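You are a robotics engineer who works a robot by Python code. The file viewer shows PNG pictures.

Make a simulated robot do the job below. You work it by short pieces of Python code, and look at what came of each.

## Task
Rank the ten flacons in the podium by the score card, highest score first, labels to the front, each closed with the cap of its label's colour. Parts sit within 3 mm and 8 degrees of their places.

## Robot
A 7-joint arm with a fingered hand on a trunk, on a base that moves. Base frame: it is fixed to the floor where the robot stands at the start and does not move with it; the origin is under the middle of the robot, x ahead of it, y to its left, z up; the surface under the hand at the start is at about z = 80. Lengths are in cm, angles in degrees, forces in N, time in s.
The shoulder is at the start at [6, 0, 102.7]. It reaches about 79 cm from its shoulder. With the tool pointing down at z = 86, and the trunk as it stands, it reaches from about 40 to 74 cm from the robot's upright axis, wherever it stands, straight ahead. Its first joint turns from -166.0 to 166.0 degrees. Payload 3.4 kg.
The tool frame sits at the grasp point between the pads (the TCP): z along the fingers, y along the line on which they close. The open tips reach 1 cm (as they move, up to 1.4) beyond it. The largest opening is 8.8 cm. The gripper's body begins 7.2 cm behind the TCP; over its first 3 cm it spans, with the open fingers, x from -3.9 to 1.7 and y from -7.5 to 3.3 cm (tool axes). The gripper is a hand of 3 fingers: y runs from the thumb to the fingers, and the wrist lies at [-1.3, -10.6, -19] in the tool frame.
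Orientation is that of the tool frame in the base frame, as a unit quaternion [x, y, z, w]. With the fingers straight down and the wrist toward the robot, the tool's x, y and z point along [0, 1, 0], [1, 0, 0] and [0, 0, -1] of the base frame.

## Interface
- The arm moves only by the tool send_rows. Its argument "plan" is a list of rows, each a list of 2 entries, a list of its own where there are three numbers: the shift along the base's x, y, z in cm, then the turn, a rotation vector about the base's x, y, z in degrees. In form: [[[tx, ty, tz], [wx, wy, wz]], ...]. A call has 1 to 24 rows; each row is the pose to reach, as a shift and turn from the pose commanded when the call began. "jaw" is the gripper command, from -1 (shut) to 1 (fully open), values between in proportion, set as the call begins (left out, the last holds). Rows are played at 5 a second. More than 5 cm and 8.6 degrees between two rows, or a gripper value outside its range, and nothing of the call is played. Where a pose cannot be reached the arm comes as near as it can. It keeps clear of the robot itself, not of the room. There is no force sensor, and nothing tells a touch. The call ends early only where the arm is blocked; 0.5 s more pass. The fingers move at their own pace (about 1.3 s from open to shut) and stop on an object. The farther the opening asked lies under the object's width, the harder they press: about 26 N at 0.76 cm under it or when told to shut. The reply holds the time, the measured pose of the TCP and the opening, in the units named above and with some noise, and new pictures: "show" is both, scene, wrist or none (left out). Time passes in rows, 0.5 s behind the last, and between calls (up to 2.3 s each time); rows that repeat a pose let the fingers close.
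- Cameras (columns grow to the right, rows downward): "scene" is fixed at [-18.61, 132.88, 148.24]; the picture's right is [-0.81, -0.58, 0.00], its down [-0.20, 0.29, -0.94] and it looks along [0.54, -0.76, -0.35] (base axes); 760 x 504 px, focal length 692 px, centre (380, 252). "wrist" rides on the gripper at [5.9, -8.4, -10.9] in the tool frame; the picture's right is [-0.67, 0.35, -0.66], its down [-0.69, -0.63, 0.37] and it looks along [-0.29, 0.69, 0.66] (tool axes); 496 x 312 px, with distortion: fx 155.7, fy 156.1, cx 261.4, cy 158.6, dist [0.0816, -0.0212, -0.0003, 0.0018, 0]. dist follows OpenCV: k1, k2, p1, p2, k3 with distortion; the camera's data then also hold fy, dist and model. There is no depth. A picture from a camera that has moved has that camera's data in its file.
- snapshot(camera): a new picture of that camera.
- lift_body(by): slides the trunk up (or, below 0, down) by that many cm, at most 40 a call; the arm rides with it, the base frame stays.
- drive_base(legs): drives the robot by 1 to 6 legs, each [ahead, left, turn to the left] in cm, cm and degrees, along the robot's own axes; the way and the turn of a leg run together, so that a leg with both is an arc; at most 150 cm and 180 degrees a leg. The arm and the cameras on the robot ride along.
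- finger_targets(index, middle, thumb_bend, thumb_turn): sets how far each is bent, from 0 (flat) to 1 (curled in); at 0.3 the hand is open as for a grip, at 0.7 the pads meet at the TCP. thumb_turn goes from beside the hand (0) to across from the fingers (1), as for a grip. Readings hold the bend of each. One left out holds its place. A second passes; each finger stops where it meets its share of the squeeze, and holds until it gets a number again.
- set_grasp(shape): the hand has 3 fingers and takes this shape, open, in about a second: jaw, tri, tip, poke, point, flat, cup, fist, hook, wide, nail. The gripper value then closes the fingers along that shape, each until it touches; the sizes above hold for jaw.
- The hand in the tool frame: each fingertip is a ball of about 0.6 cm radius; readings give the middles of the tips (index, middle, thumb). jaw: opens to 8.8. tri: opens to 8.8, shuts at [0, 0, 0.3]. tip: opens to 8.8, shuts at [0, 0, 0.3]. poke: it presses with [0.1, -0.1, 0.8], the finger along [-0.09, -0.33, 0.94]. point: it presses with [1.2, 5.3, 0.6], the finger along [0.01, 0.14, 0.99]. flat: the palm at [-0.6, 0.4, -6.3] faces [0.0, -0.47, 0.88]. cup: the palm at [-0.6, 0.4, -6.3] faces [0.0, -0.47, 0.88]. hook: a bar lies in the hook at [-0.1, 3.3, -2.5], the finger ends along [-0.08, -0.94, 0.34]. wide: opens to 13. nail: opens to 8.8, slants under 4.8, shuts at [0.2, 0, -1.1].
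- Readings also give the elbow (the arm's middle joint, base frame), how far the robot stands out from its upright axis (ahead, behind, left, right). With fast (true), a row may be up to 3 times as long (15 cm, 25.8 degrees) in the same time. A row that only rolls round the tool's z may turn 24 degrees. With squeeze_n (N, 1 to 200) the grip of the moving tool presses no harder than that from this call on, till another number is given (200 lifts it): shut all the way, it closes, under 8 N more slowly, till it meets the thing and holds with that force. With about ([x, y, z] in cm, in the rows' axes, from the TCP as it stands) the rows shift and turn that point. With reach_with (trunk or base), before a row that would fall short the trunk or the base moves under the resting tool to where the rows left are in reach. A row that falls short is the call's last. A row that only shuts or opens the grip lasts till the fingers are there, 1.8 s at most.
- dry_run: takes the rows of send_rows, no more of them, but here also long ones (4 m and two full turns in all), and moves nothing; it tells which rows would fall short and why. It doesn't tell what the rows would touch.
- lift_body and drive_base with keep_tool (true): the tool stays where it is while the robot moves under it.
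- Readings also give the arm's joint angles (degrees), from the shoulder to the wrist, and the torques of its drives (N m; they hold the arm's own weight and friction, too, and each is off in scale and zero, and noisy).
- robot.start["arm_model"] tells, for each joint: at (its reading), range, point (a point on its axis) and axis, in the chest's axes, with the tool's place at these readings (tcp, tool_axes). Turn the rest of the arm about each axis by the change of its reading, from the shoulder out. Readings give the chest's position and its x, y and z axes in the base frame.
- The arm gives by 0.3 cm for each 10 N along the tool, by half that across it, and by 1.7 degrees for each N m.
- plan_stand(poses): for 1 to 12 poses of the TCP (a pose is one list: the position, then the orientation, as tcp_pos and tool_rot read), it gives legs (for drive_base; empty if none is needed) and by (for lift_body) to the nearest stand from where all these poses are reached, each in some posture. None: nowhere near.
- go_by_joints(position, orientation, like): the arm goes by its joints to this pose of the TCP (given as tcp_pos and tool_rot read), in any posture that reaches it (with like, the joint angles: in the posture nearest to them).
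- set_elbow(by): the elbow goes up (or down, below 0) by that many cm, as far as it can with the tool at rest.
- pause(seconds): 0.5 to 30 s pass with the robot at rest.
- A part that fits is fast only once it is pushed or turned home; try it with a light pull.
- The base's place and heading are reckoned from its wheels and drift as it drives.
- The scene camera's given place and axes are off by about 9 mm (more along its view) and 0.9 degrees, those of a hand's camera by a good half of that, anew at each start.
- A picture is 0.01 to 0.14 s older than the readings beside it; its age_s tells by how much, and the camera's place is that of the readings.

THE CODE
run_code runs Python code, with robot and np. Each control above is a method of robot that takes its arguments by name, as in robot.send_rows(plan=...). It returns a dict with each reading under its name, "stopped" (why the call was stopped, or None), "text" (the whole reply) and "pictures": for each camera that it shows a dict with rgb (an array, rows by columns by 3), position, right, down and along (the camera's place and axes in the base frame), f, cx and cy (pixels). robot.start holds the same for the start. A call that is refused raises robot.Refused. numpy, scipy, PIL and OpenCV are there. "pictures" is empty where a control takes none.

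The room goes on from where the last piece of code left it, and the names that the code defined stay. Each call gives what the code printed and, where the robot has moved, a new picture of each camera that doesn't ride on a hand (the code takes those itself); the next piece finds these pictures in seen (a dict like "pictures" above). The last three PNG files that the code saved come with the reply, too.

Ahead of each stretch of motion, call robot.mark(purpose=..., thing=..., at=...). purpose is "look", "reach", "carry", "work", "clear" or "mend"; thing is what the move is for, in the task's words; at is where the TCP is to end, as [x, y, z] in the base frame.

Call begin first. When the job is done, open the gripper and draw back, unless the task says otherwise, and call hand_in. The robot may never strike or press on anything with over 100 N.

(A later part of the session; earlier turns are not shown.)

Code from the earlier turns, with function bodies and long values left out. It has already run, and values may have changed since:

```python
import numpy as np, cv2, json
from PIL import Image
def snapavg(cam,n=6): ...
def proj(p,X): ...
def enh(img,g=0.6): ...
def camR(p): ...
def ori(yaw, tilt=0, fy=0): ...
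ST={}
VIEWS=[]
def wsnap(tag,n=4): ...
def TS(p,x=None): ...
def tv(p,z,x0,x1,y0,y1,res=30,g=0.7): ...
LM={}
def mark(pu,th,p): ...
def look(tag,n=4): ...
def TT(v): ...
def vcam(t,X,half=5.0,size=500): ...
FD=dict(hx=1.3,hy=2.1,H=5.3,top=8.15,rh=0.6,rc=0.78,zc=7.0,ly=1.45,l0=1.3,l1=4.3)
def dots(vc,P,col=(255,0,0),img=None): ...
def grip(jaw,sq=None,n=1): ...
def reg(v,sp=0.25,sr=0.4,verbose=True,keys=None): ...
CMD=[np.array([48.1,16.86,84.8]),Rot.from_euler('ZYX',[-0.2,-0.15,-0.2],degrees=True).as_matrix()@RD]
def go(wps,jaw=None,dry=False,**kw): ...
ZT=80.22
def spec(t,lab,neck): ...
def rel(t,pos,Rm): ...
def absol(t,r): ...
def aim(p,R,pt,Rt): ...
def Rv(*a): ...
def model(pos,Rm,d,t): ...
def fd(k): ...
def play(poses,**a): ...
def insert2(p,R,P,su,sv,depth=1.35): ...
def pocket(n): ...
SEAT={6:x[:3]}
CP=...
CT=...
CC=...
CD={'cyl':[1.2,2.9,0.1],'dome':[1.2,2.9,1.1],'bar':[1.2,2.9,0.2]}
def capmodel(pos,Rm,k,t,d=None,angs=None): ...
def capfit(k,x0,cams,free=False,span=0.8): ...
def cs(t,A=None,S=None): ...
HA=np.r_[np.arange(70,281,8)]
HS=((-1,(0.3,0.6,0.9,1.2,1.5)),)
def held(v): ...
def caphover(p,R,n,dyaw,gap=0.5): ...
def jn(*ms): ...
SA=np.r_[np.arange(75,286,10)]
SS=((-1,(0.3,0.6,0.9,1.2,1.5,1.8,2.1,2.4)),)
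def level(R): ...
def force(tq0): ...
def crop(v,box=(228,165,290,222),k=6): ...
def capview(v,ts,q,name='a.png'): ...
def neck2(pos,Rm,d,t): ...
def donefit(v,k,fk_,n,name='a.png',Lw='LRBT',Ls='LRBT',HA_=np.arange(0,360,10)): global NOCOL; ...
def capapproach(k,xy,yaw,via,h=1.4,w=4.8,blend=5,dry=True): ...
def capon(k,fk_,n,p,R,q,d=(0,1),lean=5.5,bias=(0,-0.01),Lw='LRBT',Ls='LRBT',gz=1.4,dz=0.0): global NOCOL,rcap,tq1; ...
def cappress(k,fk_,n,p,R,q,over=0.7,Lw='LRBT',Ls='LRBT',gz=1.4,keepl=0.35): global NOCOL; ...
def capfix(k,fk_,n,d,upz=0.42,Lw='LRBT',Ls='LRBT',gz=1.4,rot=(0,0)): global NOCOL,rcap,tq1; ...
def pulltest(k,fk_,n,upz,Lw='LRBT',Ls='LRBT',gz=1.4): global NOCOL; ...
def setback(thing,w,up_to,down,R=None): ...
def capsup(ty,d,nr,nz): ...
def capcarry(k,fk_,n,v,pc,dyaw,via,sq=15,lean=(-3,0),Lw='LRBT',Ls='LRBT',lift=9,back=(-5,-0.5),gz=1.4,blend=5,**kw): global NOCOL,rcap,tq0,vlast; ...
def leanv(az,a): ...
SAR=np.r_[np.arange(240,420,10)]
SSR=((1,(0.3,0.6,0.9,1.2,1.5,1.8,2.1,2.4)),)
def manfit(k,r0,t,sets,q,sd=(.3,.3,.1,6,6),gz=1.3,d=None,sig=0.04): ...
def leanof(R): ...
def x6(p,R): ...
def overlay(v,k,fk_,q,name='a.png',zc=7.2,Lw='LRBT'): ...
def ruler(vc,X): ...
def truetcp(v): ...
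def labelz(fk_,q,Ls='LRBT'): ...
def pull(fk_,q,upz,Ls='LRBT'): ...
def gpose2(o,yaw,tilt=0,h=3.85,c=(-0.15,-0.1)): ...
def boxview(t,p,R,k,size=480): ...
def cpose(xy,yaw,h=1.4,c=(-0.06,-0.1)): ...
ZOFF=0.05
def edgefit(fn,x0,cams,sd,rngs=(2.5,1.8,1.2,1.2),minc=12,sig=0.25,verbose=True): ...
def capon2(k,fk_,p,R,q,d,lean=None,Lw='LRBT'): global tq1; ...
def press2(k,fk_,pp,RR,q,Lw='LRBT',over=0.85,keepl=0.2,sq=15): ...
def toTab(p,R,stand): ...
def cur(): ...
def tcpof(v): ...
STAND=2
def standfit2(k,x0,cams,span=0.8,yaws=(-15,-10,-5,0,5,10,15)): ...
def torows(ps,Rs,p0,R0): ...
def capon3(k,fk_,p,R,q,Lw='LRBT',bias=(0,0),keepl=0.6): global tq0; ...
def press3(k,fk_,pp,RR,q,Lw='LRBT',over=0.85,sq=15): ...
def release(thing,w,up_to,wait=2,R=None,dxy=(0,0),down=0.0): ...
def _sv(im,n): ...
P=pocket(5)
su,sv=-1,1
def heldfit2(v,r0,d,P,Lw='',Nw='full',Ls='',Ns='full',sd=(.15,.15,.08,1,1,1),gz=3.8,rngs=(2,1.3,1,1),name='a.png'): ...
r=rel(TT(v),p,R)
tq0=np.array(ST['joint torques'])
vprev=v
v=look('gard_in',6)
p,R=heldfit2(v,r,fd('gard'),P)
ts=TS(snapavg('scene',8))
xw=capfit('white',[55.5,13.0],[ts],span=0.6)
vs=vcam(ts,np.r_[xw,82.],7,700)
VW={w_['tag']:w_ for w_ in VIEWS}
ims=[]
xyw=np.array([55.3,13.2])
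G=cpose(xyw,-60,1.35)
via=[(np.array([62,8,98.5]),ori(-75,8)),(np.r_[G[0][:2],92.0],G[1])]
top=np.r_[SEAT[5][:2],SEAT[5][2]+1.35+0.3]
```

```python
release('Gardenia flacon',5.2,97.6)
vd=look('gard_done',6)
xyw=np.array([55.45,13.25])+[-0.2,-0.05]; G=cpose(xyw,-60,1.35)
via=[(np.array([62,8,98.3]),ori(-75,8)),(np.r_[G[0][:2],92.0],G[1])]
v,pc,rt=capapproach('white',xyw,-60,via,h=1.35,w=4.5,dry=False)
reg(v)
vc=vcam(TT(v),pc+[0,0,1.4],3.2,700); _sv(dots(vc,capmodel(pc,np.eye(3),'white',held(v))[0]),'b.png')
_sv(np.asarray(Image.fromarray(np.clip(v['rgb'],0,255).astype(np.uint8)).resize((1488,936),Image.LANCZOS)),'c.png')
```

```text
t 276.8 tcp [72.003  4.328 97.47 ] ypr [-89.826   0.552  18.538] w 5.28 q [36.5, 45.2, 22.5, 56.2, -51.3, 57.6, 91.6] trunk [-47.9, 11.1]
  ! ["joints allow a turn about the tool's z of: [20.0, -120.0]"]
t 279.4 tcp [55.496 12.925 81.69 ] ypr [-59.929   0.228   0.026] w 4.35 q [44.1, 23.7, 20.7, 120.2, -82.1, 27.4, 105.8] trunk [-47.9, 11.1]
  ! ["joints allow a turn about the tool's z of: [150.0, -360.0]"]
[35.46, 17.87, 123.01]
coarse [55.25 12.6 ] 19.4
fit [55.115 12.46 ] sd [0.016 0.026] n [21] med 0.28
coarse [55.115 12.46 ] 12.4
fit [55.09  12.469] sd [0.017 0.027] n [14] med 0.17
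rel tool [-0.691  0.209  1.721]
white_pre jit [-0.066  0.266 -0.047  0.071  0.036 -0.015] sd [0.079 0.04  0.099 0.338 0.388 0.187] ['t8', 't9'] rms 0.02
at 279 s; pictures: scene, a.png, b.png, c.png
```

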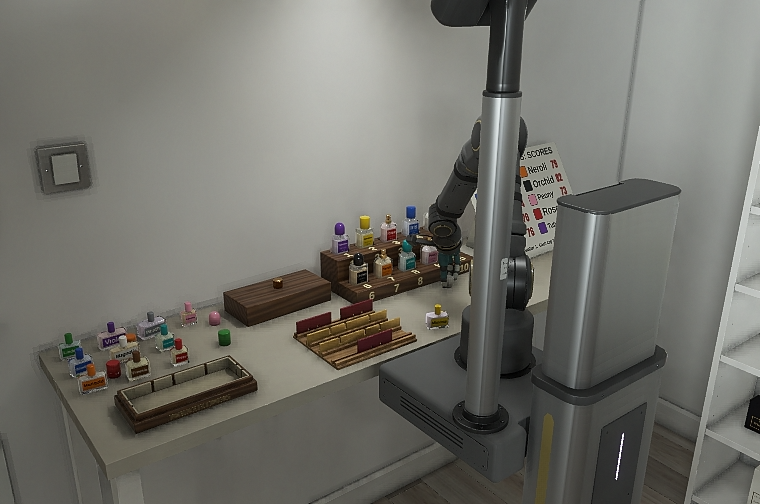

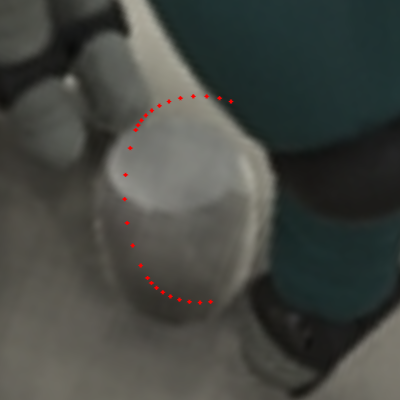

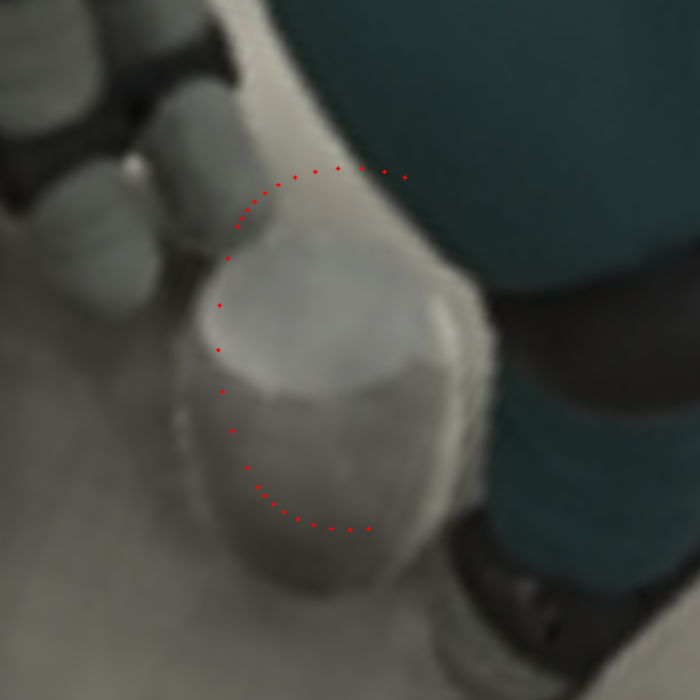

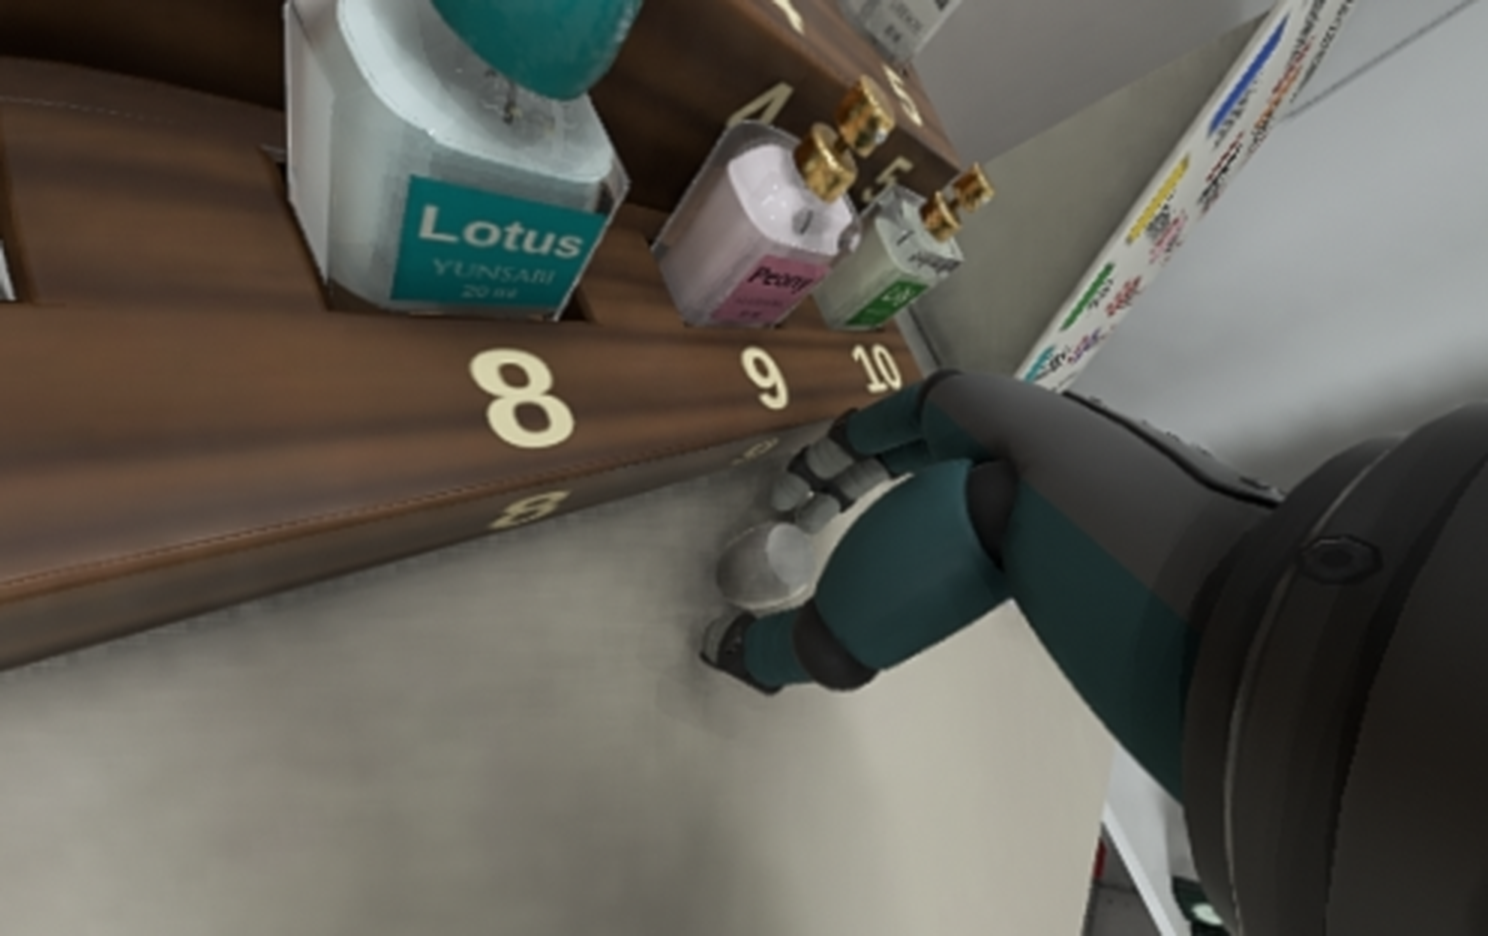

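```python
print(CD)
v=look('white_pre2',12); reg(v)
def topcirc(pos,Rm,t,rt=1.0,H=2.8,angs=np.arange(0,360,12)):
    c=Rm.T@(t['position']-pos); b=np.arctan2(c[1],c[0]); th=b+np.radians(angs)   # 0 = toward the camera, + = image right
    N=np.c_[np.cos(th),np.sin(th),0*th]; P=N*rt+[0,0,H]; Tn=np.c_[-N[:,1],N[:,0],0*th]
    return P@Rm.T+pos,Tn@Rm.T,N@Rm.T
pc=np.r_[55.45,13.25,ZT]; t=TT(v)
vc=vcam(t,pc+[0,0,1.4],2.6,600); im=vc['rgb'].astype(float)
ch=np.clip((im[...,2]-im[...,0])/(im.sum(2)+20)*3000+200,0,255); vc2=dict(vc); vc2['rgb']=np.repeat(ch[...,None],3,2).astype(vc['rgb'].dtype)
pts=np.vstack([capmodel(pc,np.eye(3),'white',t)[0],topcirc(pc,np.eye(3),t,CD['bar'][2] if CD['bar'][2]>0.5 else 1.0)[0]])
_sv(np.hstack([np.asarray(enh(dots(vc,pts),0.6)),dots(vc2,pts)]),'a.png')
```

```text
{'cyl': [1.167, 2.82, 0.1, 0.12], 'dome': [1.17, 2.77, 1.2, 0.12], 'bar': [1.2, 2.72, 0.2, 0.12]}
white_pre2 jit [-0.066  0.266 -0.047  0.069  0.036 -0.012] sd [0.079 0.04  0.099 0.337 0.388 0.187] ['t8', 't9'] rms 0.02
at 279 s; pictures: a.png
```

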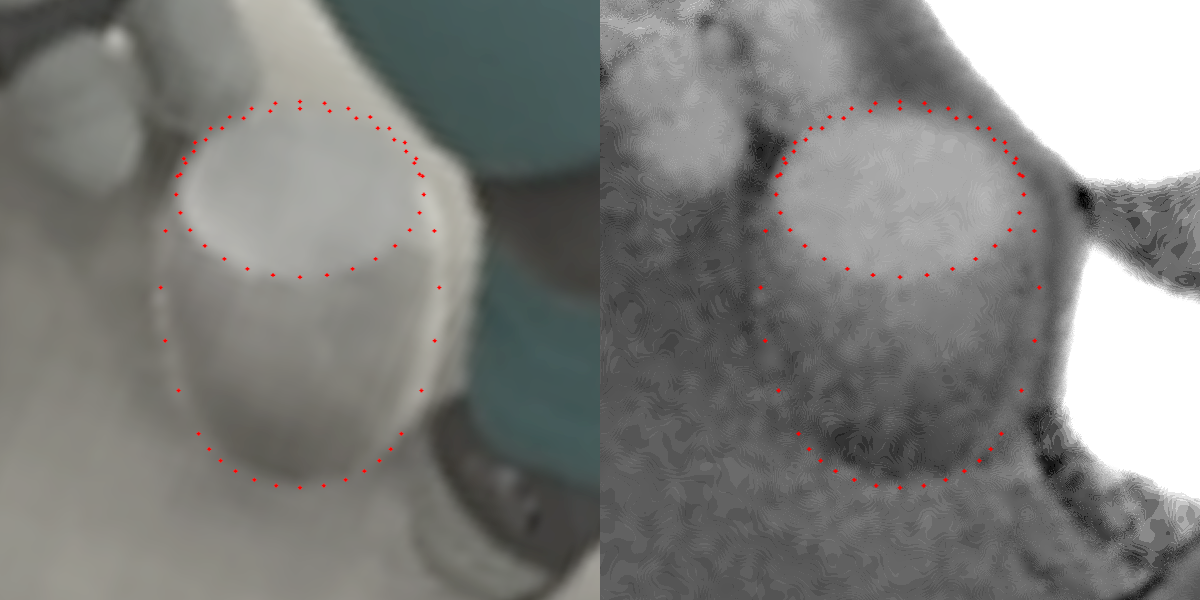

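```python
def whitemodel(pos,Rm,t,top=np.arange(-100,71,10),bot=np.arange(235,306,10),cb=(0.4,0.4,0.3)):
    P,Tn,N=topcirc(pos,Rm,t,0.975,2.72,angs=top); ms=[(P,Tn,N,np.tile((-0.3,-0.3,-0.4),(len(P),1)))]
    if len(bot):
        m=capmodel(pos,Rm,'white',t,angs=bot); ms.append((m[0],m[1],m[2],np.tile(cb,(len(m[0]),1))))
    return jn(*ms)
x=edgefit(lambda x,t: whitemodel(np.r_[x,ZT],np.eye(3),t),[55.45,13.25],[TT(v)],[.3,.3],minc=3,rngs=(1.5,1.2,1))
pc=np.r_[x,ZT]; print('rel tool',tcpof(v)[1].T@(pc-truetcp(v)))
r0=rel(TT(v),pc,np.eye(3)); pcmd=pc+CMD[0]-truetcp(v); jit0=v['jit'].copy()
grip(-1,9)
vg=look('white_grip',12); reg(vg); t=TT(vg)
def whiteinhand(t,r0,sd=(.2,.2,.03,2,2),gz=1.35,**kw):
    p0,R0_=absol(t,r0); g=p0+R0_@[0,0,gz]
    def pose(x):
        R=Rv(x[3],x[4],0)@R0_; return g+x[:3]-R@[0,0,gz],R
    x=edgefit(lambda x,t: whitemodel(*pose(x),t,**kw),np.zeros(5),[t],sd,rngs=(2,1.5,1.2,1),minc=3); return pose(x)
pg,Rg=whiteinhand(t,r0,bot=np.arange(235,286,10)); print('at grip',pg-pc,x6(pg,Rg)[3:5])
vc=vcam(t,pc+[0,0,1.4],2.6,600)
_sv(np.hstack([np.asarray(enh(vc['rgb'],0.6)),np.asarray(enh(dots(vc,np.vstack([capmodel(pg,Rg,'white',t)[0],whitemodel(pg,Rg,t)[0]])),0.6))]),'a.png')
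```

```text
fit [55.454 13.207] sd [0.013 0.012] n [23] med 0.06
rel tool [-0.081  0.017  1.673]
t 281.3 tcp [55.523 12.902 81.7  ] ypr [-59.929   0.228   0.026] w 2.16 q [44.1, 23.7, 20.7, 120.2, -82.1, 27.4, 105.8] trunk [-47.9, 11.1]
  ! ["joints allow a turn about the tool's z of: [150.0, -360.0]"]
  tips [[0.45, 1.59, 0.25], [-0.94, 1.63, 0.26], [0.15, -1.64, 0.16]] bend [0.61, 0.61, 0.6, 1.0]
white_grip jit [-0.059  0.269 -0.033  0.091  0.03  -0.069] sd [0.079 0.041 0.1   0.342 0.387 0.188] ['t8', 't9'] rms 0.03
fit [-0.009 -0.086  0.004  0.989 -0.34 ] sd [0.028 0.028 0.03  0.536 0.982] n [24] med 0.06
at grip [ 0.025 -0.07   0.017] [ 0.995 -0.36 ]
at 281 s; pictures: scene, a.png
```

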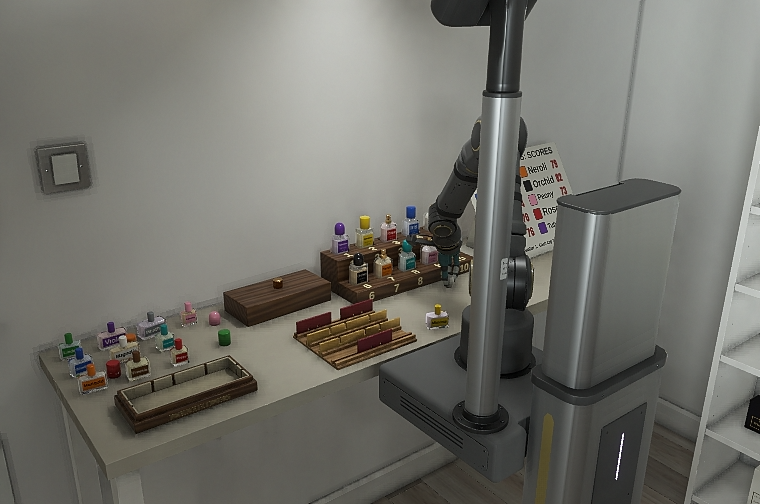

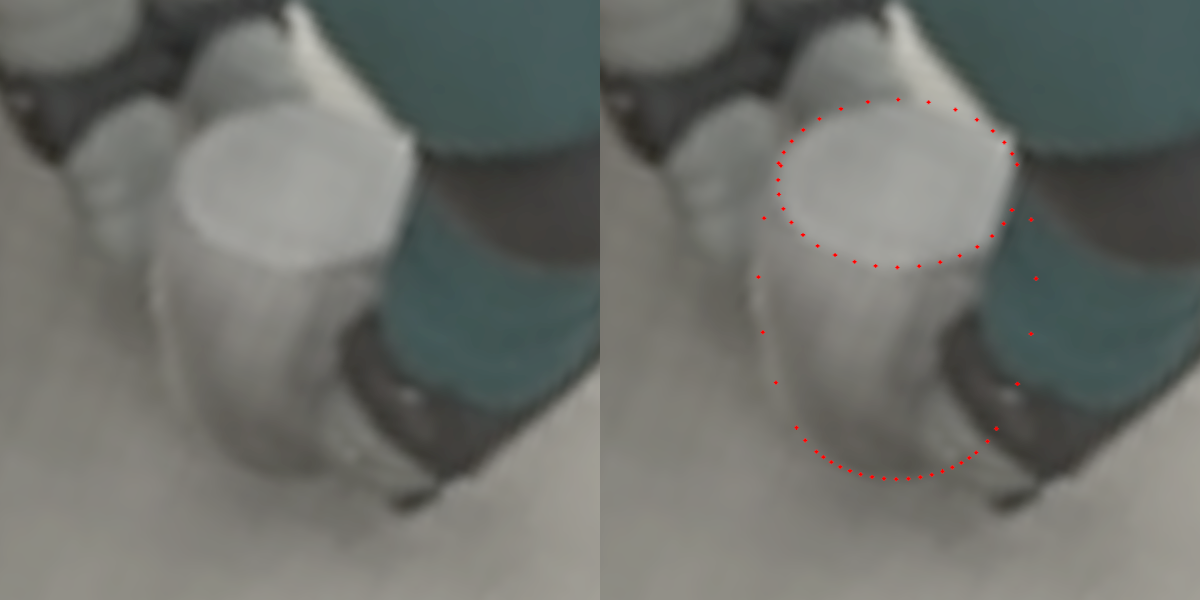

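```python
Rg=Rv(0.6,-0.2,0); r0=rel(TT(vg),pg,Rg); pcmd=pcmd+pg-pc
h=aim(pcmd,Rg,SEAT[5]+[0,0,FD['top']+0.55],np.eye(3))
wps=[(CMD[0]+[0,0,11],None),(np.array([59,9,98.5]),None),(h[0]+[-4,0,1.5],h[1]),(h[0]+[0,0,1.1],None),h]
go(wps,dry=True); mark('carry','white cap',h[0]-[0,0,2.6]); go(wps,blend=5); print(ST['elbow'],ST['fingertips'])
v=look('white_over',12); reg(v)
t=TT(v); p0,R0_=absol(t,r0); print('rigid',p0-SEAT[5])
ts=TS(snapavg('scene',10)); q=SEAT[5]
ims=[]
for c in (t,ts):
    vc=vcam(c,q+[0,0,7.5],4.6,700); ims.append(np.asarray(enh(dots(vc,np.vstack([capmodel(p0,R0_,'white',c)[0],topcirc(p0,R0_,c,0.975,2.72)[0],neck2(q,np.eye(3),fd('gard'),c)[0]])),0.7)))
_sv(np.hstack(ims),'a.png')
_sv(np.asarray(Image.fromarray(np.clip(v['rgb'],0,255).astype(np.uint8)).resize((1488,936),Image.LANCZOS)),'b.png')
```

```text
10 rows; every row is in reach
t 283.9 tcp [72.148  4.3   97.74 ] ypr [-60.042  -0.316  -0.266] w 1.88 q [37.1, 51.8, 27.7, 43.3, -48.9, 61.9, 49.1] trunk [-47.9, 11.1]
  ! ["joints allow a turn about the tool's z of: [10.0, -60.0]"]
[42.24, 11.84, 114.23] [[0.6, 1.53, 0.33], [-0.94, 1.48, 0.22], [0.15, -1.64, 0.16]]
no digits
rigid [ 0.288 -0.222  8.407]
at 284 s; pictures: scene, a.png, b.png
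```

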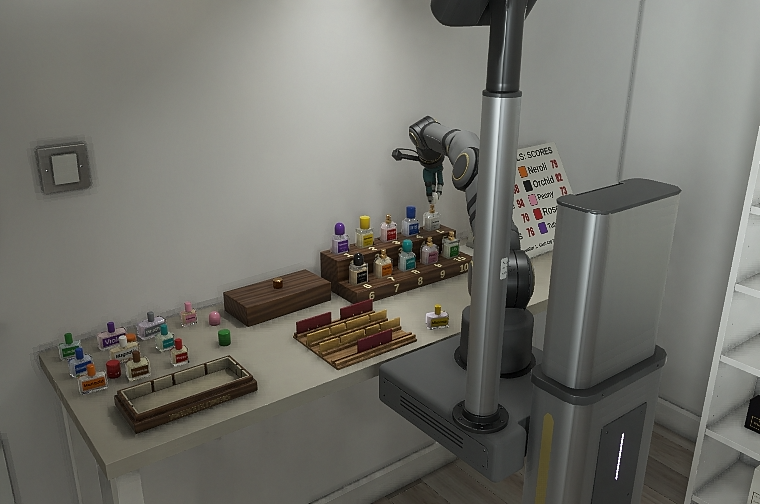

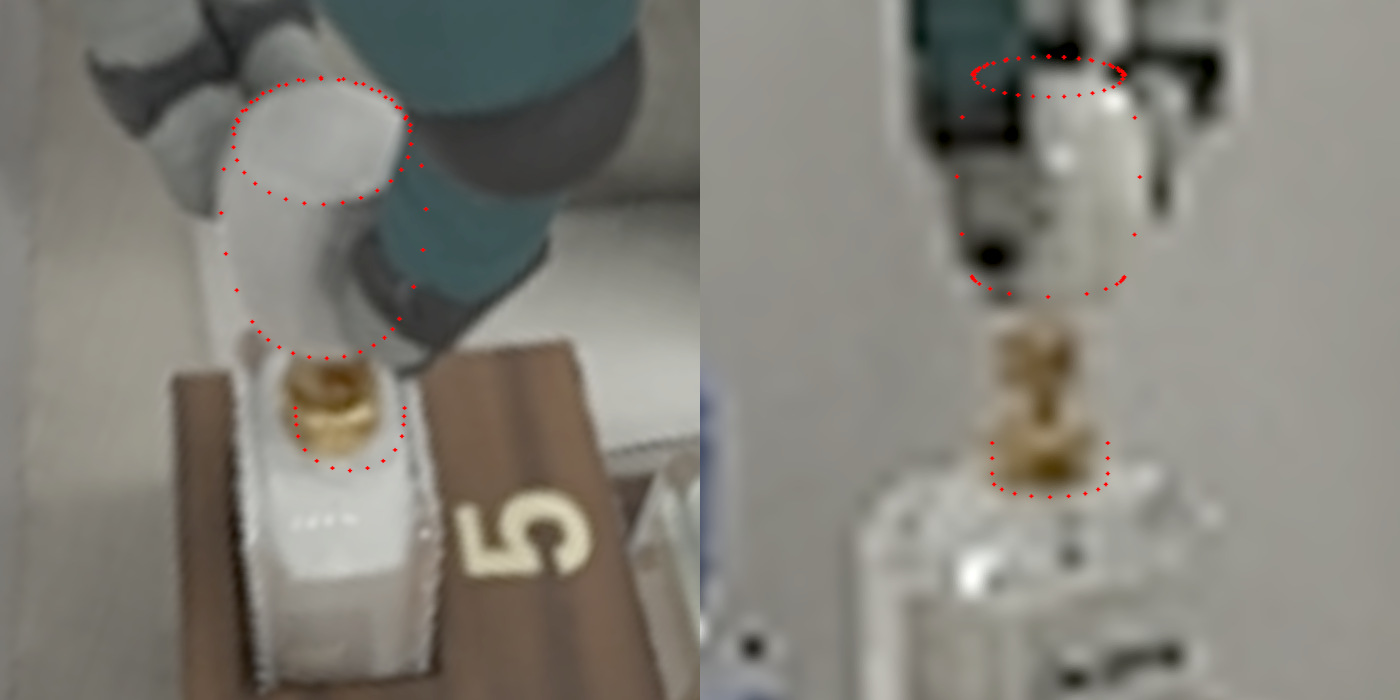

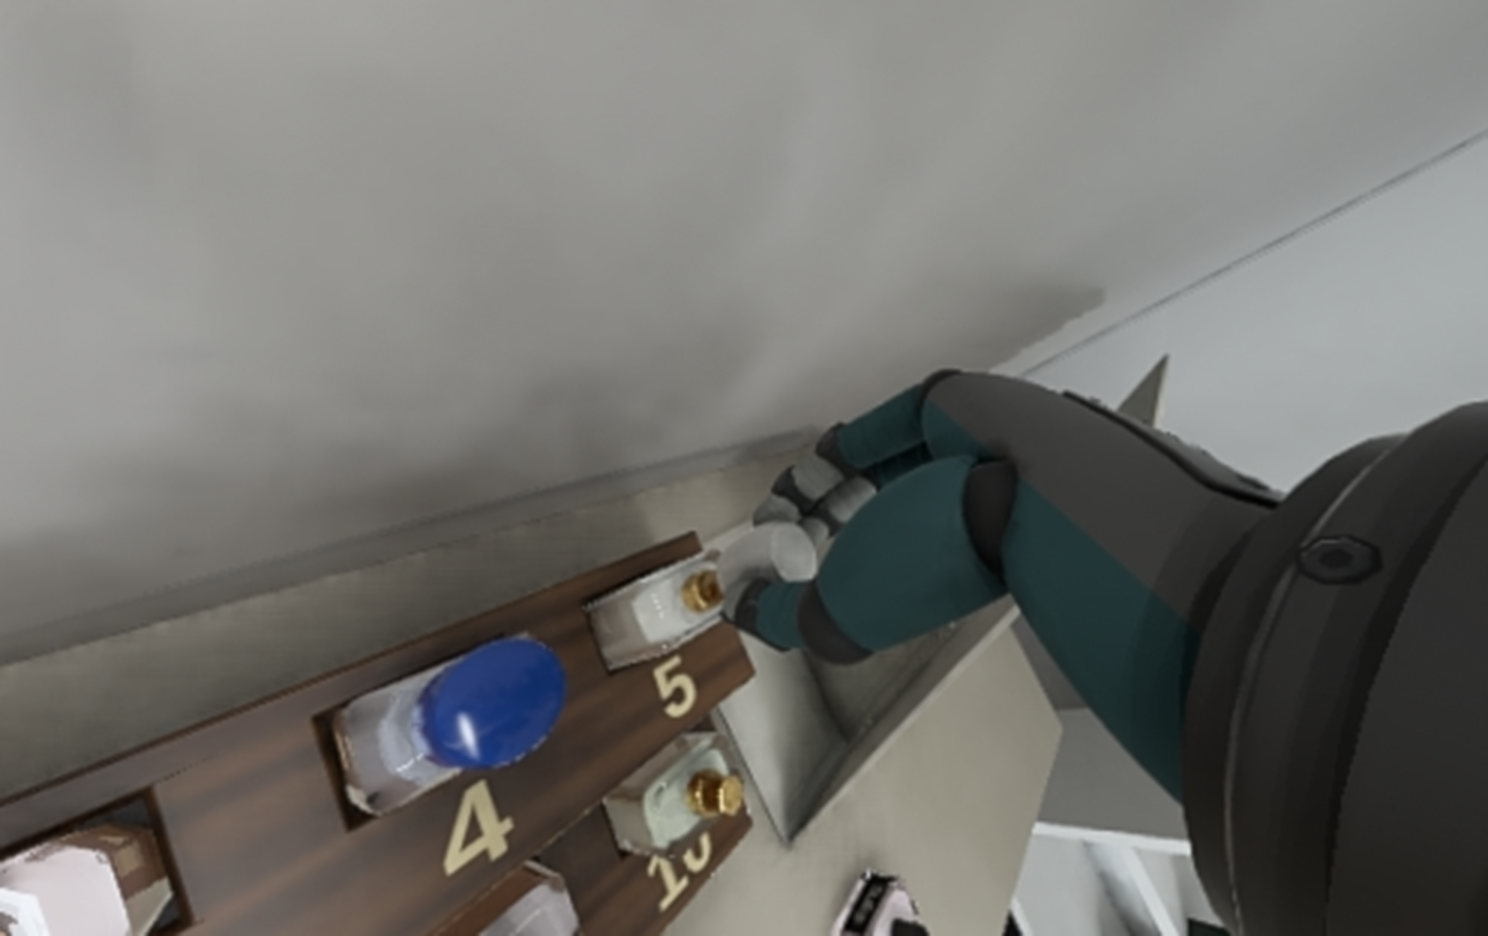

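```python
v['jit']=np.array([-0.15,0.35,-0.04,0,0,0.]); reg(v)
_sv(tv(TT(v),89.17,66,77,-1,15,res=50),'b.png')
```

```text
no digits
at 284 s; pictures: b.png
```

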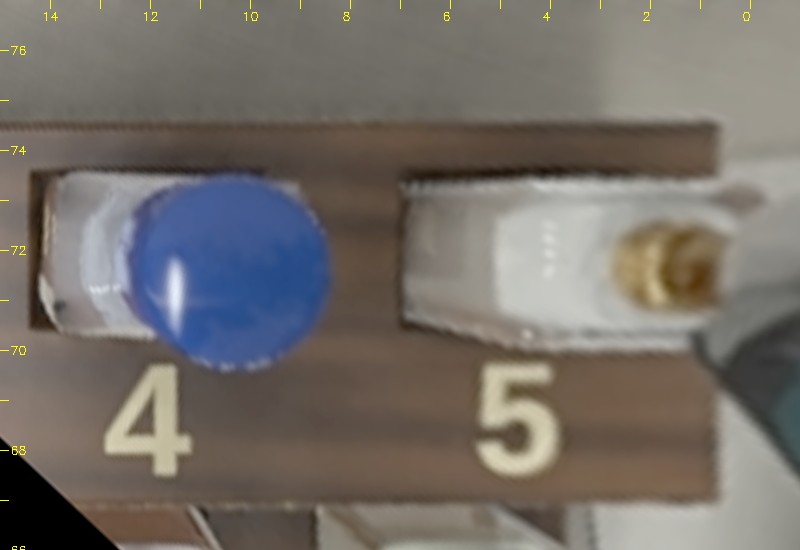

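```python
v['jit']=np.array([-0.05,0.11,-0.04,0,0,0.]); t=spec(TT(v),'',''); ts=spec(TS(snapavg('scene',14)),'',''); d=fd('gard'); NOCOL=0
p0,R0_=absol(t,r0); g=p0+R0_@[0,0,1.35]
def pose(x):
    R=Rv(x[3],x[4],0)@R0_; return g+x[:3]-R@[0,0,1.35],R
def fnw(x,c):
    p,R=pose(x); o=x[5]*camR(ts)[:,0]+x[6]*camR(ts)[:,1] if c is ts else 0
    q=SEAT[5]+x[7:10]+o
    if c is ts: return model(q,np.eye(3),d,spec(ts,'','full'))
    m=capmodel(p,R,'white',c,angs=np.arange(252,289,6))
    return jn(whitemodel(p,R,c,top=np.arange(-160,41,10),bot=[]),(m[0],m[1],m[2],np.tile((0.3,-0.2,-1.0),(len(m[0]),1))),neck2(q,np.eye(3),d,c))
x=edgefit(fnw,np.zeros(10),[t,ts],[.1,.1,.04,1.5,1.5,.08,.08,.15,.15,.05],rngs=(2.5,1.8,1.3,1),minc=3)
p,R=pose(x); q=SEAT[5]+x[7:10]; print('cap-neck',p-q,'lean',x6(p,R)[3:5],'flacon-pocket',q-pocket(5))
ims=[]
for c in (t,ts):
    vc=vcam(c,q+[0,0,8.2],3.6,700); o=x[5]*camR(ts)[:,0]+x[6]*camR(ts)[:,1] if c is ts else 0
    ims.append(np.asarray(enh(dots(vc,np.vstack([capmodel(p+o,R,'white',c)[0],fnw(x,c)[0]])),0.8)))
_sv(np.hstack(ims),'a.png')
vc=vcam(ts,q+[0,0,8.2],3.6,700); _sv(np.clip((vc['rgb'].astype(float)-90)*3,0,255),'b.png')
```

```text
fit [-0.019  0.033 -0.002  1.37   0.427 -0.028  0.034  0.149 -0.109 -0.006] sd [0.026 0.033 0.036 0.516 0.984 0.042 0.046 0.024 0.036 0.043] n [43, 30] med 0.19
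cap-neck [0.06  0.062 8.372] lean [1.457 0.288] flacon-pocket [-0.001 -0.089 -1.356]
at 284 s; pictures: a.png, b.png
```

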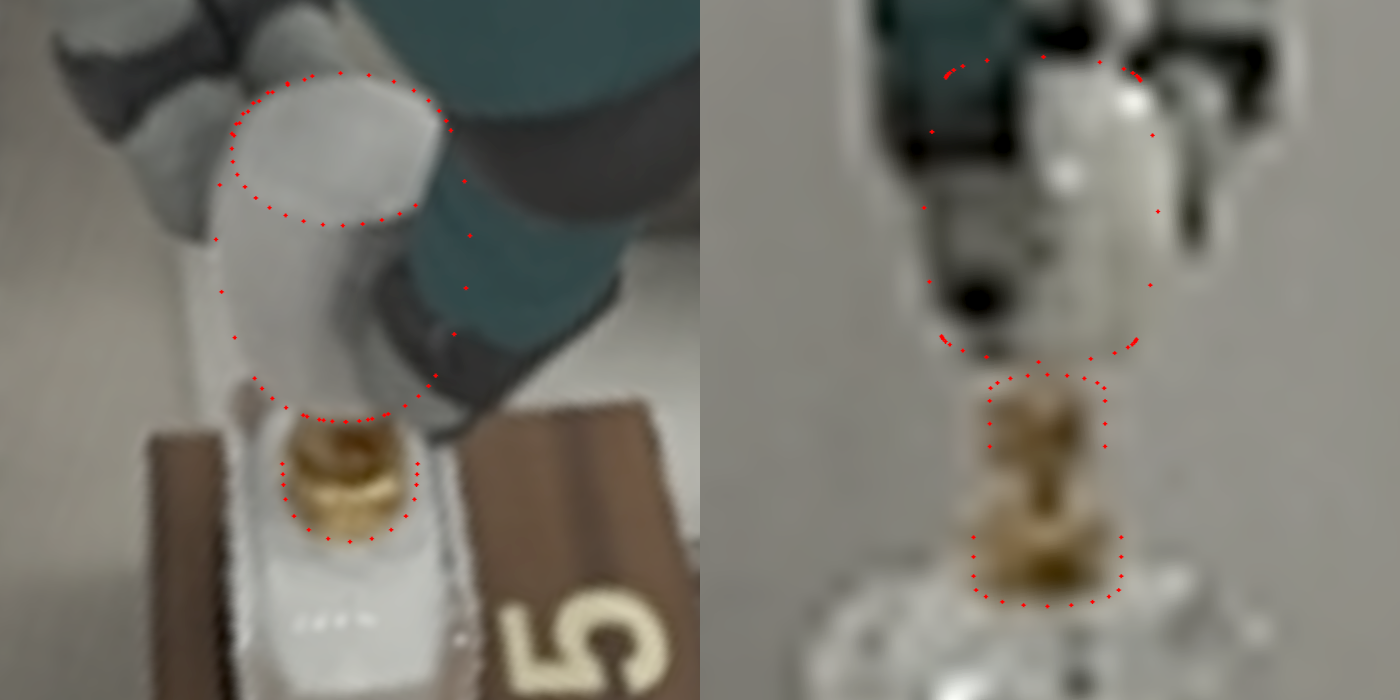

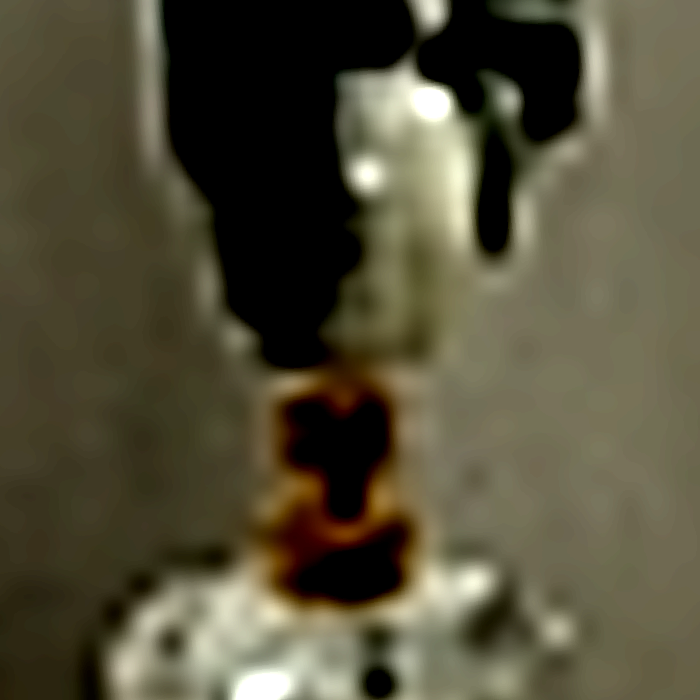

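```python
JIT0=v['jit'].copy()
def look(tag,n=4):
    v=wsnap(tag,n); v['stand']=STAND
    if JIT0 is not None: v['jit']=JIT0.copy()
    return v
rcap=rel(TT(v),p,R); tq0=np.array(ST['joint torques'])
pp,RR,F=capon3('white','gard',p,R,q,Lw='',bias=(0.02,0.02))
```

```text
t 285.2 tcp [72.171  4.464 95.7  ] ypr [-60.038  -0.859  -0.558] w 1.88 q [37.4, 50.8, 26.2, 49.0, -50.0, 57.8, 52.6] trunk [-47.9, 11.1]
  ! ["joints allow a turn about the tool's z of: [20.0, -60.0]"]
landed F [-0.581  0.296  0.214]
t 286.4 tcp [72.084  4.406 95.38 ] ypr [-60.038  -0.859  -0.558] w 1.85 q [37.5, 50.6, 26.0, 50.1, -50.1, 57.1, 53.2] trunk [-47.9, 11.1]
  ! ["joints allow a turn about the tool's z of: [20.0, -70.0]"]
no digits
[[0.45, 1.61, 0.45], [-0.94, 1.48, 0.22], [0.09, -1.73, 0.37]] F [-0.68   0.32   0.845]
cap if rigid [-0.099  0.179  5.789]
at 286 s; pictures: scene, a.png
```

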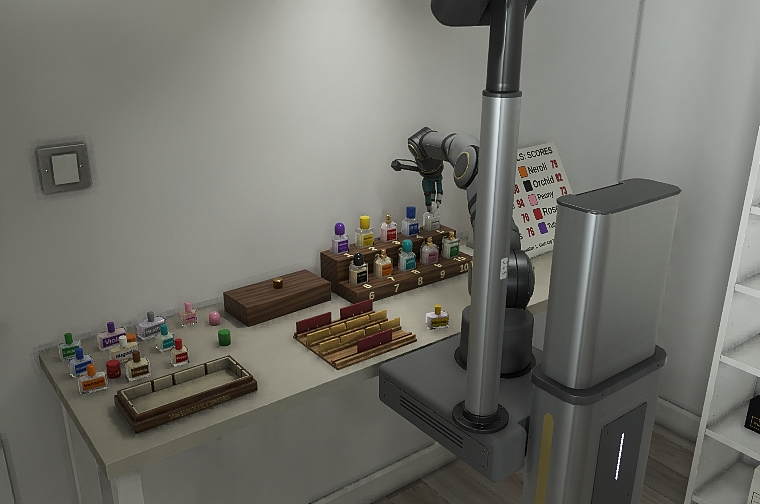

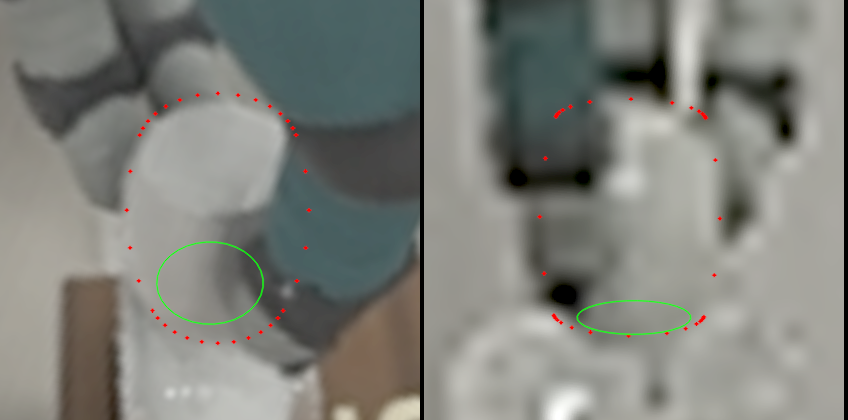

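```python
Sref=TS(snapavg('scene',14))
F=press3('white','gard',pp,RR,q,Lw='',over=0.75)
```

```text
t 287.7 tcp [72.145  4.445 95.14 ] ypr [-59.925  -1.226  -0.37 ] w 1.8 q [37.5, 50.7, 25.7, 50.2, -50.2, 56.5, 53.5] trunk [-47.9, 11.1]
  ! ["joints allow a turn about the tool's z of: [20.0, -70.0]"]
no digits
[[0.44, 1.35, 0.29], [-0.89, 1.43, 0.3], [0.15, -1.56, 0.15]] F [ 0.325  0.241 10.606]
cap if rigid [-0.001 -0.015  5.681]
at 288 s; pictures: scene, b.png
```

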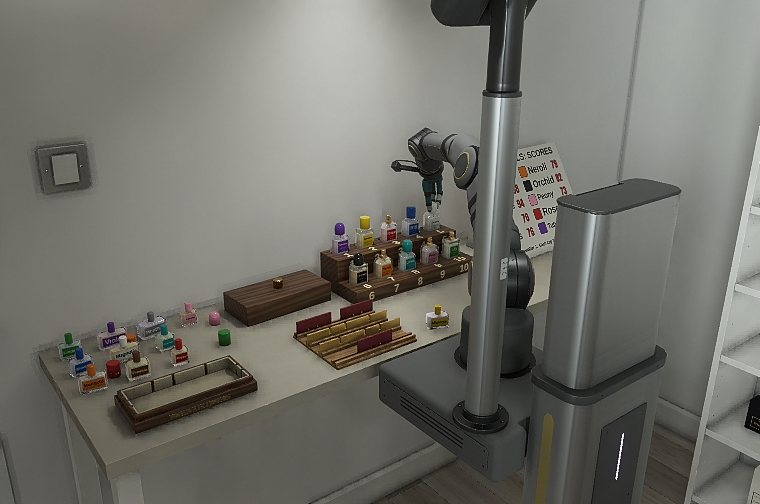

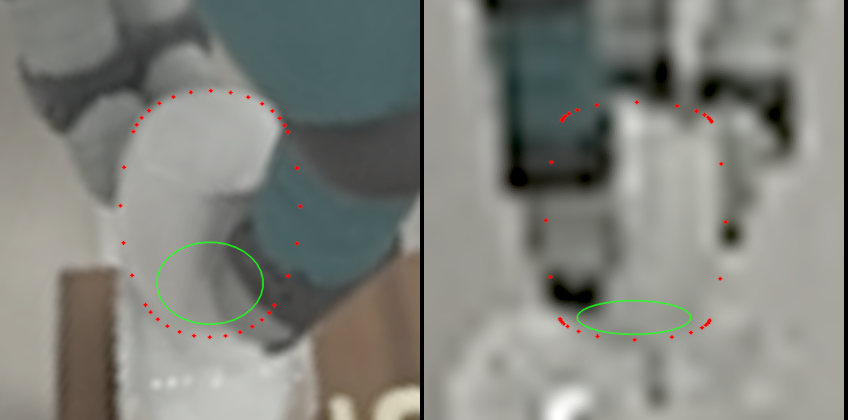

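```python
def rise(Sa,Sb,q,zc=3.0):
    A=vcam(Sa,q+[-1.3,0,zc],3,300)['rgb'].astype(np.float32).mean(2); B=vcam(Sb,q+[-1.3,0,zc],3,300)['rgb'].astype(np.float32).mean(2)
    tp=A[100:200,85:215]; res_=cv2.matchTemplate(B[60:225,70:230],tp,cv2.TM_CCOEFF_NORMED); j,i=np.unravel_index(np.argmax(res_),res_.shape)
    _sv(np.hstack([A,B]),'c.png')
    return (40-j)/50/np.hypot(*camR(Sa)[2:,1],0),(i-15)/50,res_.max()
def pull2(q,upz):
    Sa=TS(snapavg('scene',12)); c0,R0c=CMD[0].copy(),CMD[1].copy()
    play([(c0+[0,0,d*upz],R0c) for d in (0.5,0.85,1)])
    Sb=TS(snapavg('scene',12)); o=rise(Sa,Sb,q); print('flacon rose by',np.round(o,2),'F',force(tq0)); return o[0]
dz=pull2(q,1.1)
```

```text
t 288.8 tcp [72.057  4.356 95.55 ] ypr [-59.925  -0.872  -0.445] w 1.74 q [37.3, 50.7, 25.8, 49.1, -49.6, 57.7, 52.6] trunk [-47.9, 11.1]
  ! ["joints allow a turn about the tool's z of: [20.0, -60.0]"]
flacon rose by [0.28 0.02 0.94] F [-2.642  1.255  0.761]
at 289 s; pictures: scene, c.png
```

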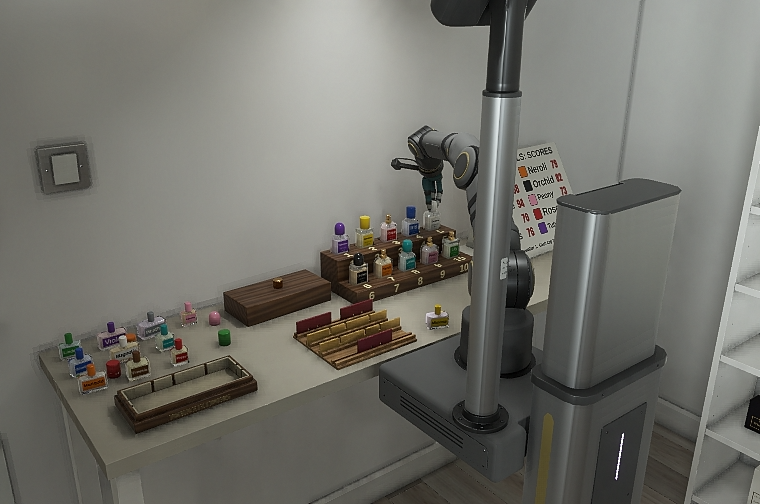

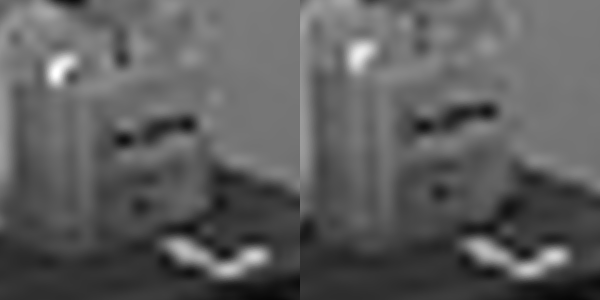

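```python
VW={w_['tag']:w_ for w_ in VIEWS}
for tg_ in ['black_press','teal_press','purple_press']: 
    p_,R_=tcpof(VW[tg_]); print(tg_,p_,np.degrees(np.arctan2(R_[1,1],R_[0,1])))
ts=TS(snapavg('scene',10))
rows=[]
for k in ('green','pink'):
    xs=capfit(k,CP[k],[ts],span=0.6); ims=[]
    vc=vcam(ts,np.r_[xs,81.6],4,260); ims.append(dots(vc,capmodel(np.r_[xs,ZT],np.eye(3),k,ts)[0]))
    for tg_ in ['B_first','neroli_hover','neroli_pre','lily_hover','gard_hover']:
        t=TT(VW[tg_]); vc=vcam(t,np.r_[xs,81.6],4,260); ims.append(dots(vc,capmodel(np.r_[xs,ZT],np.eye(3),k,t)[0]))
    rows.append(np.hstack(ims))
_sv(np.vstack(rows),'a.png')
```

```text
black_press [64.116 34.026 89.41 ] 77.95178298267754
teal_press [64.22  18.89  89.584] -74.64626740944904
purple_press [72.361 33.817 95.039] -0.10238790965212673
coarse [60.9 70.2] 39.8
fit [60.77  70.239] sd [0.038 0.021] n [44] med 0.05
coarse [70.7 67.9] 23.1
fit [70.615 67.98 ] sd [0.048 0.028] n [44] med 0.14
at 289 s; pictures: a.png
```

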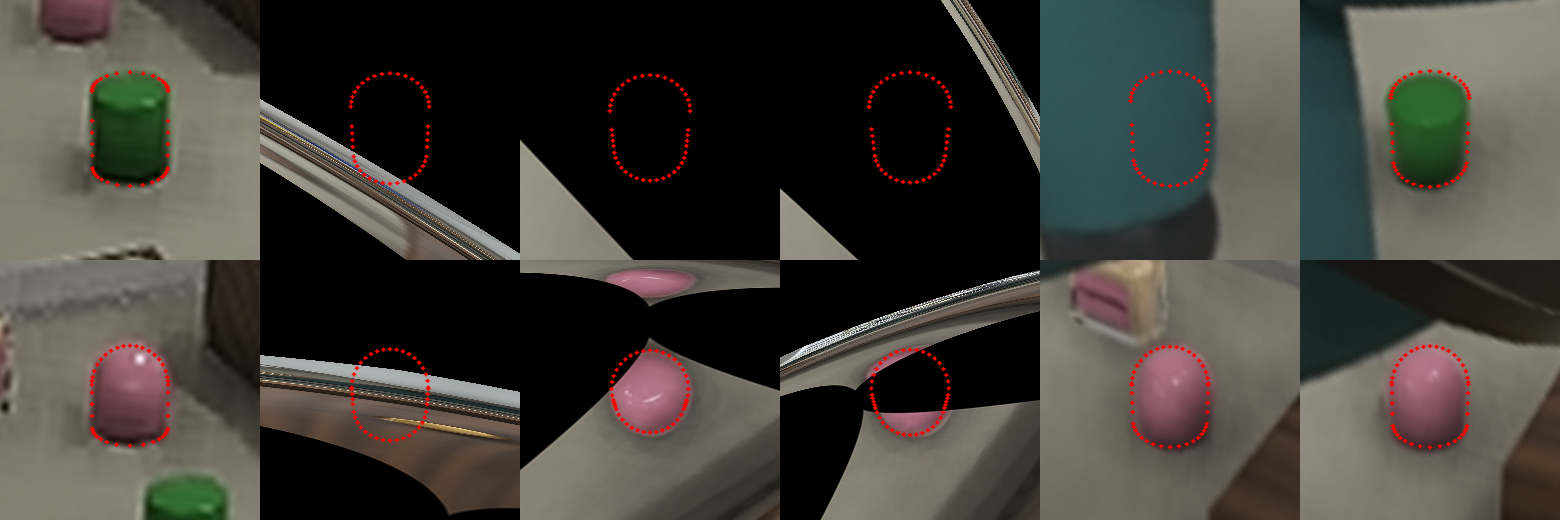

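```python
release('white cap',4.6,98.8,down=0.3)
vd=look('white_done',8); JIT0=None
xy=np.array([60.8,70.25])+[-0.2,0.1]; G=cpose(xy,-30,1.4)
via=[(np.array([62,10,99.5]),None),(np.array([58,50,96.0]),G[1]),(np.r_[G[0][:2]+[0,-2],91.0],None)]
v,pc,rt=capapproach('green',xy,-30,via,h=1.4,w=4.6,blend=6)
ts=TS(snapavg('scene',10)); vs=vcam(ts,pocket(5)+[0,3,3],9,700)
_sv(vs['rgb'],'b.png')
```

```text
t 290.3 tcp [72.326  4.365 98.76 ] ypr [-59.925  -0.872  -0.445] w 4.35 q [36.1, 51.5, 26.4, 41.6, -48.0, 62.8, 48.1] trunk [-47.9, 11.1]
  ! ["joints allow a turn about the tool's z of: [10.0, -60.0]"]
21 rows; every row is in reach
t 295.1 tcp [60.862 70.299 82.03 ] ypr [-30.085  -0.149   0.065] w 4.36 q [-24.9, 58.4, 40.7, 70.3, -76.3, 74.4, 112.2] trunk [-47.9, 11.1]
  ! ["joints allow a turn about the tool's z of: [30.0, -150.0]"]
[50.79, 34.48, 111.91]
coarse [61.   70.25] 23.5
fit [60.933 70.313] sd [0.009 0.012] n [43] med 0.12
coarse [60.933 70.313] 21.3
fit [60.924 70.315] sd [0.012 0.014] n [31] med 0.14
rel tool [0.081 0.014 1.792]
at 295 s; pictures: scene, a.png, b.png
```

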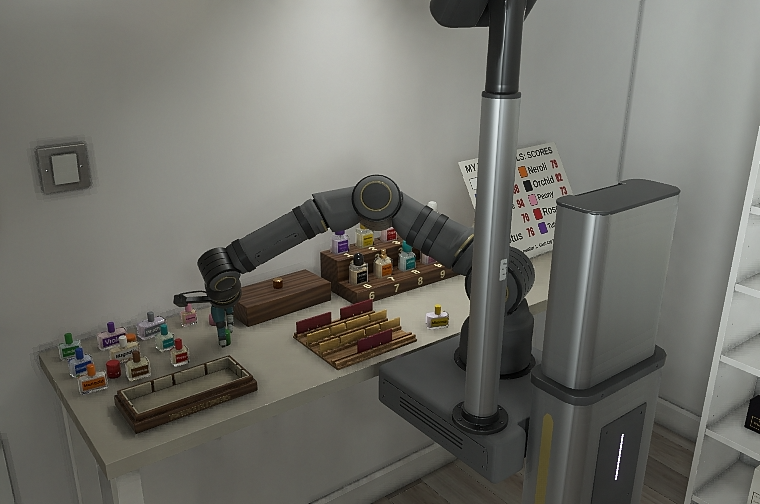

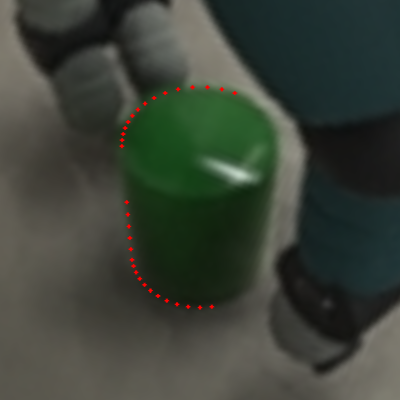

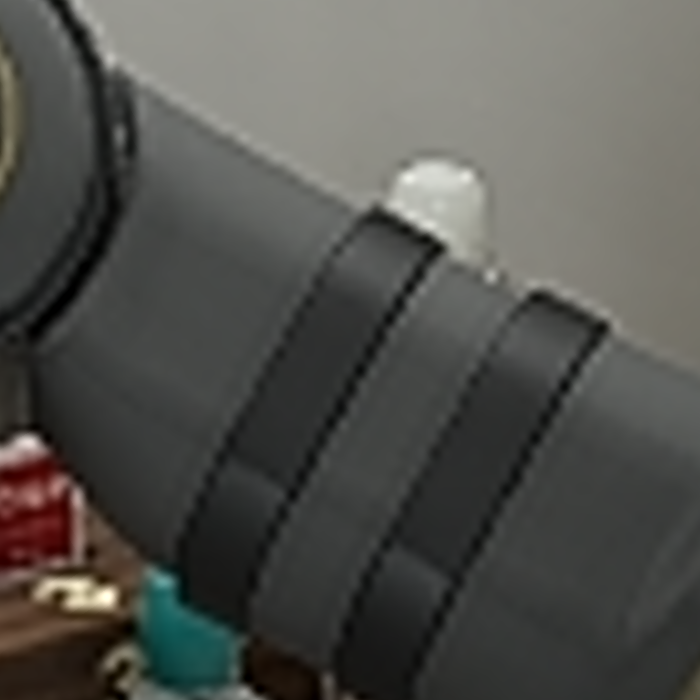

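```python
play([(CMD[0]+CMD[1]@[0.14,0.05,0.07],CMD[1])])
v=look('green_pre2'); x=capfit('green',pc[:2],[held(v)],span=0); pc=np.r_[x,ZT]; print('rel tool',tcpof(v)[1].T@(pc-tcpof(v)[0]))
via=[(np.array([57.5,52,94.5]),None),(np.array([57,18,94.5]),ori(-70))]
p,R,q=capcarry('green','lily',10,v,pc,-45,via,sq=9,lean=(0,0),lift=8,back=(-4,0.8),gz=1.4,Lw='',SA_=SAR,SS_=SSR)
```

```text
t 296.5 tcp [60.993 70.214 81.77 ] ypr [-30.085  -0.149   0.065] w 4.36 q [-25.0, 58.8, 40.5, 69.7, -76.4, 74.3, 112.0] trunk [-47.9, 11.1]
  ! ["joints allow a turn about the tool's z of: [30.0, -150.0]"]
coarse [60.924 70.315] 17.9
fit [60.87  70.244] sd [0.017 0.014] n [32] med 0.24
rel tool [-0.047 -0.081  1.714]
t 298.2 tcp [60.965 70.205 81.75 ] ypr [-30.085  -0.149   0.065] w 1.87 q [-25.0, 58.8, 40.5, 69.8, -76.4, 74.3, 112.0] trunk [-47.9, 11.1]
  ! ["joints allow a turn about the tool's z of: [30.0, -150.0]"]
  tips [[0.46, 1.46, 0.31], [-0.91, 1.54, 0.26], [0.02, -1.61, 0.2]] bend [0.62, 0.62, 0.61, 1.0]
fit [ 0.032 -0.115  0.012  0.761  2.501  0.     0.   ] sd [0.019 0.027 0.028 1.432 0.981 0.06  0.05 ] n [31] med 0.15
at grip [-0.042 -0.103 -0.006] [0.746 2.514]
20 rows; every row is in reach
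t 303.3 tcp [64.528  4.446 92.56 ] ypr [-74.977  -2.738   0.623] w 1.93 q [44.6, 36.6, 26.0, 79.3, -59.0, 52.6, 80.9] trunk [-47.9, 11.1]
  ! ["joints allow a turn about the tool's z of: [50.0, -120.0]"]
[37.49, 14.19, 119.54] [[0.46, 1.46, 0.31], [-1.04, 1.44, 0.32], [0.02, -1.61, 0.2]]
green_over jit [ 0.033  0.164 -0.115  0.153 -0.015 -0.072] sd [0.094 0.087 0.096 0.402 0.372 0.117] ['t4', 't5'] rms 0.04
fit [ 0.083 -0.073  0.036 -0.709 -2.421 -0.009 -0.018 -0.028 -0.002 -0.041 -0.586] sd [0.012 0.035 0.033 1.247 0.637 0.03  0.034 0.018 0.029 0.037 0.911] n [45, 77] med 0.12
cap-neck [0.332 0.027 8.526] lean [-0.324 -2.449] flacon-pocket [ 0.019 -0.015 -1.391]
at 303 s; pictures: scene, a.png
```

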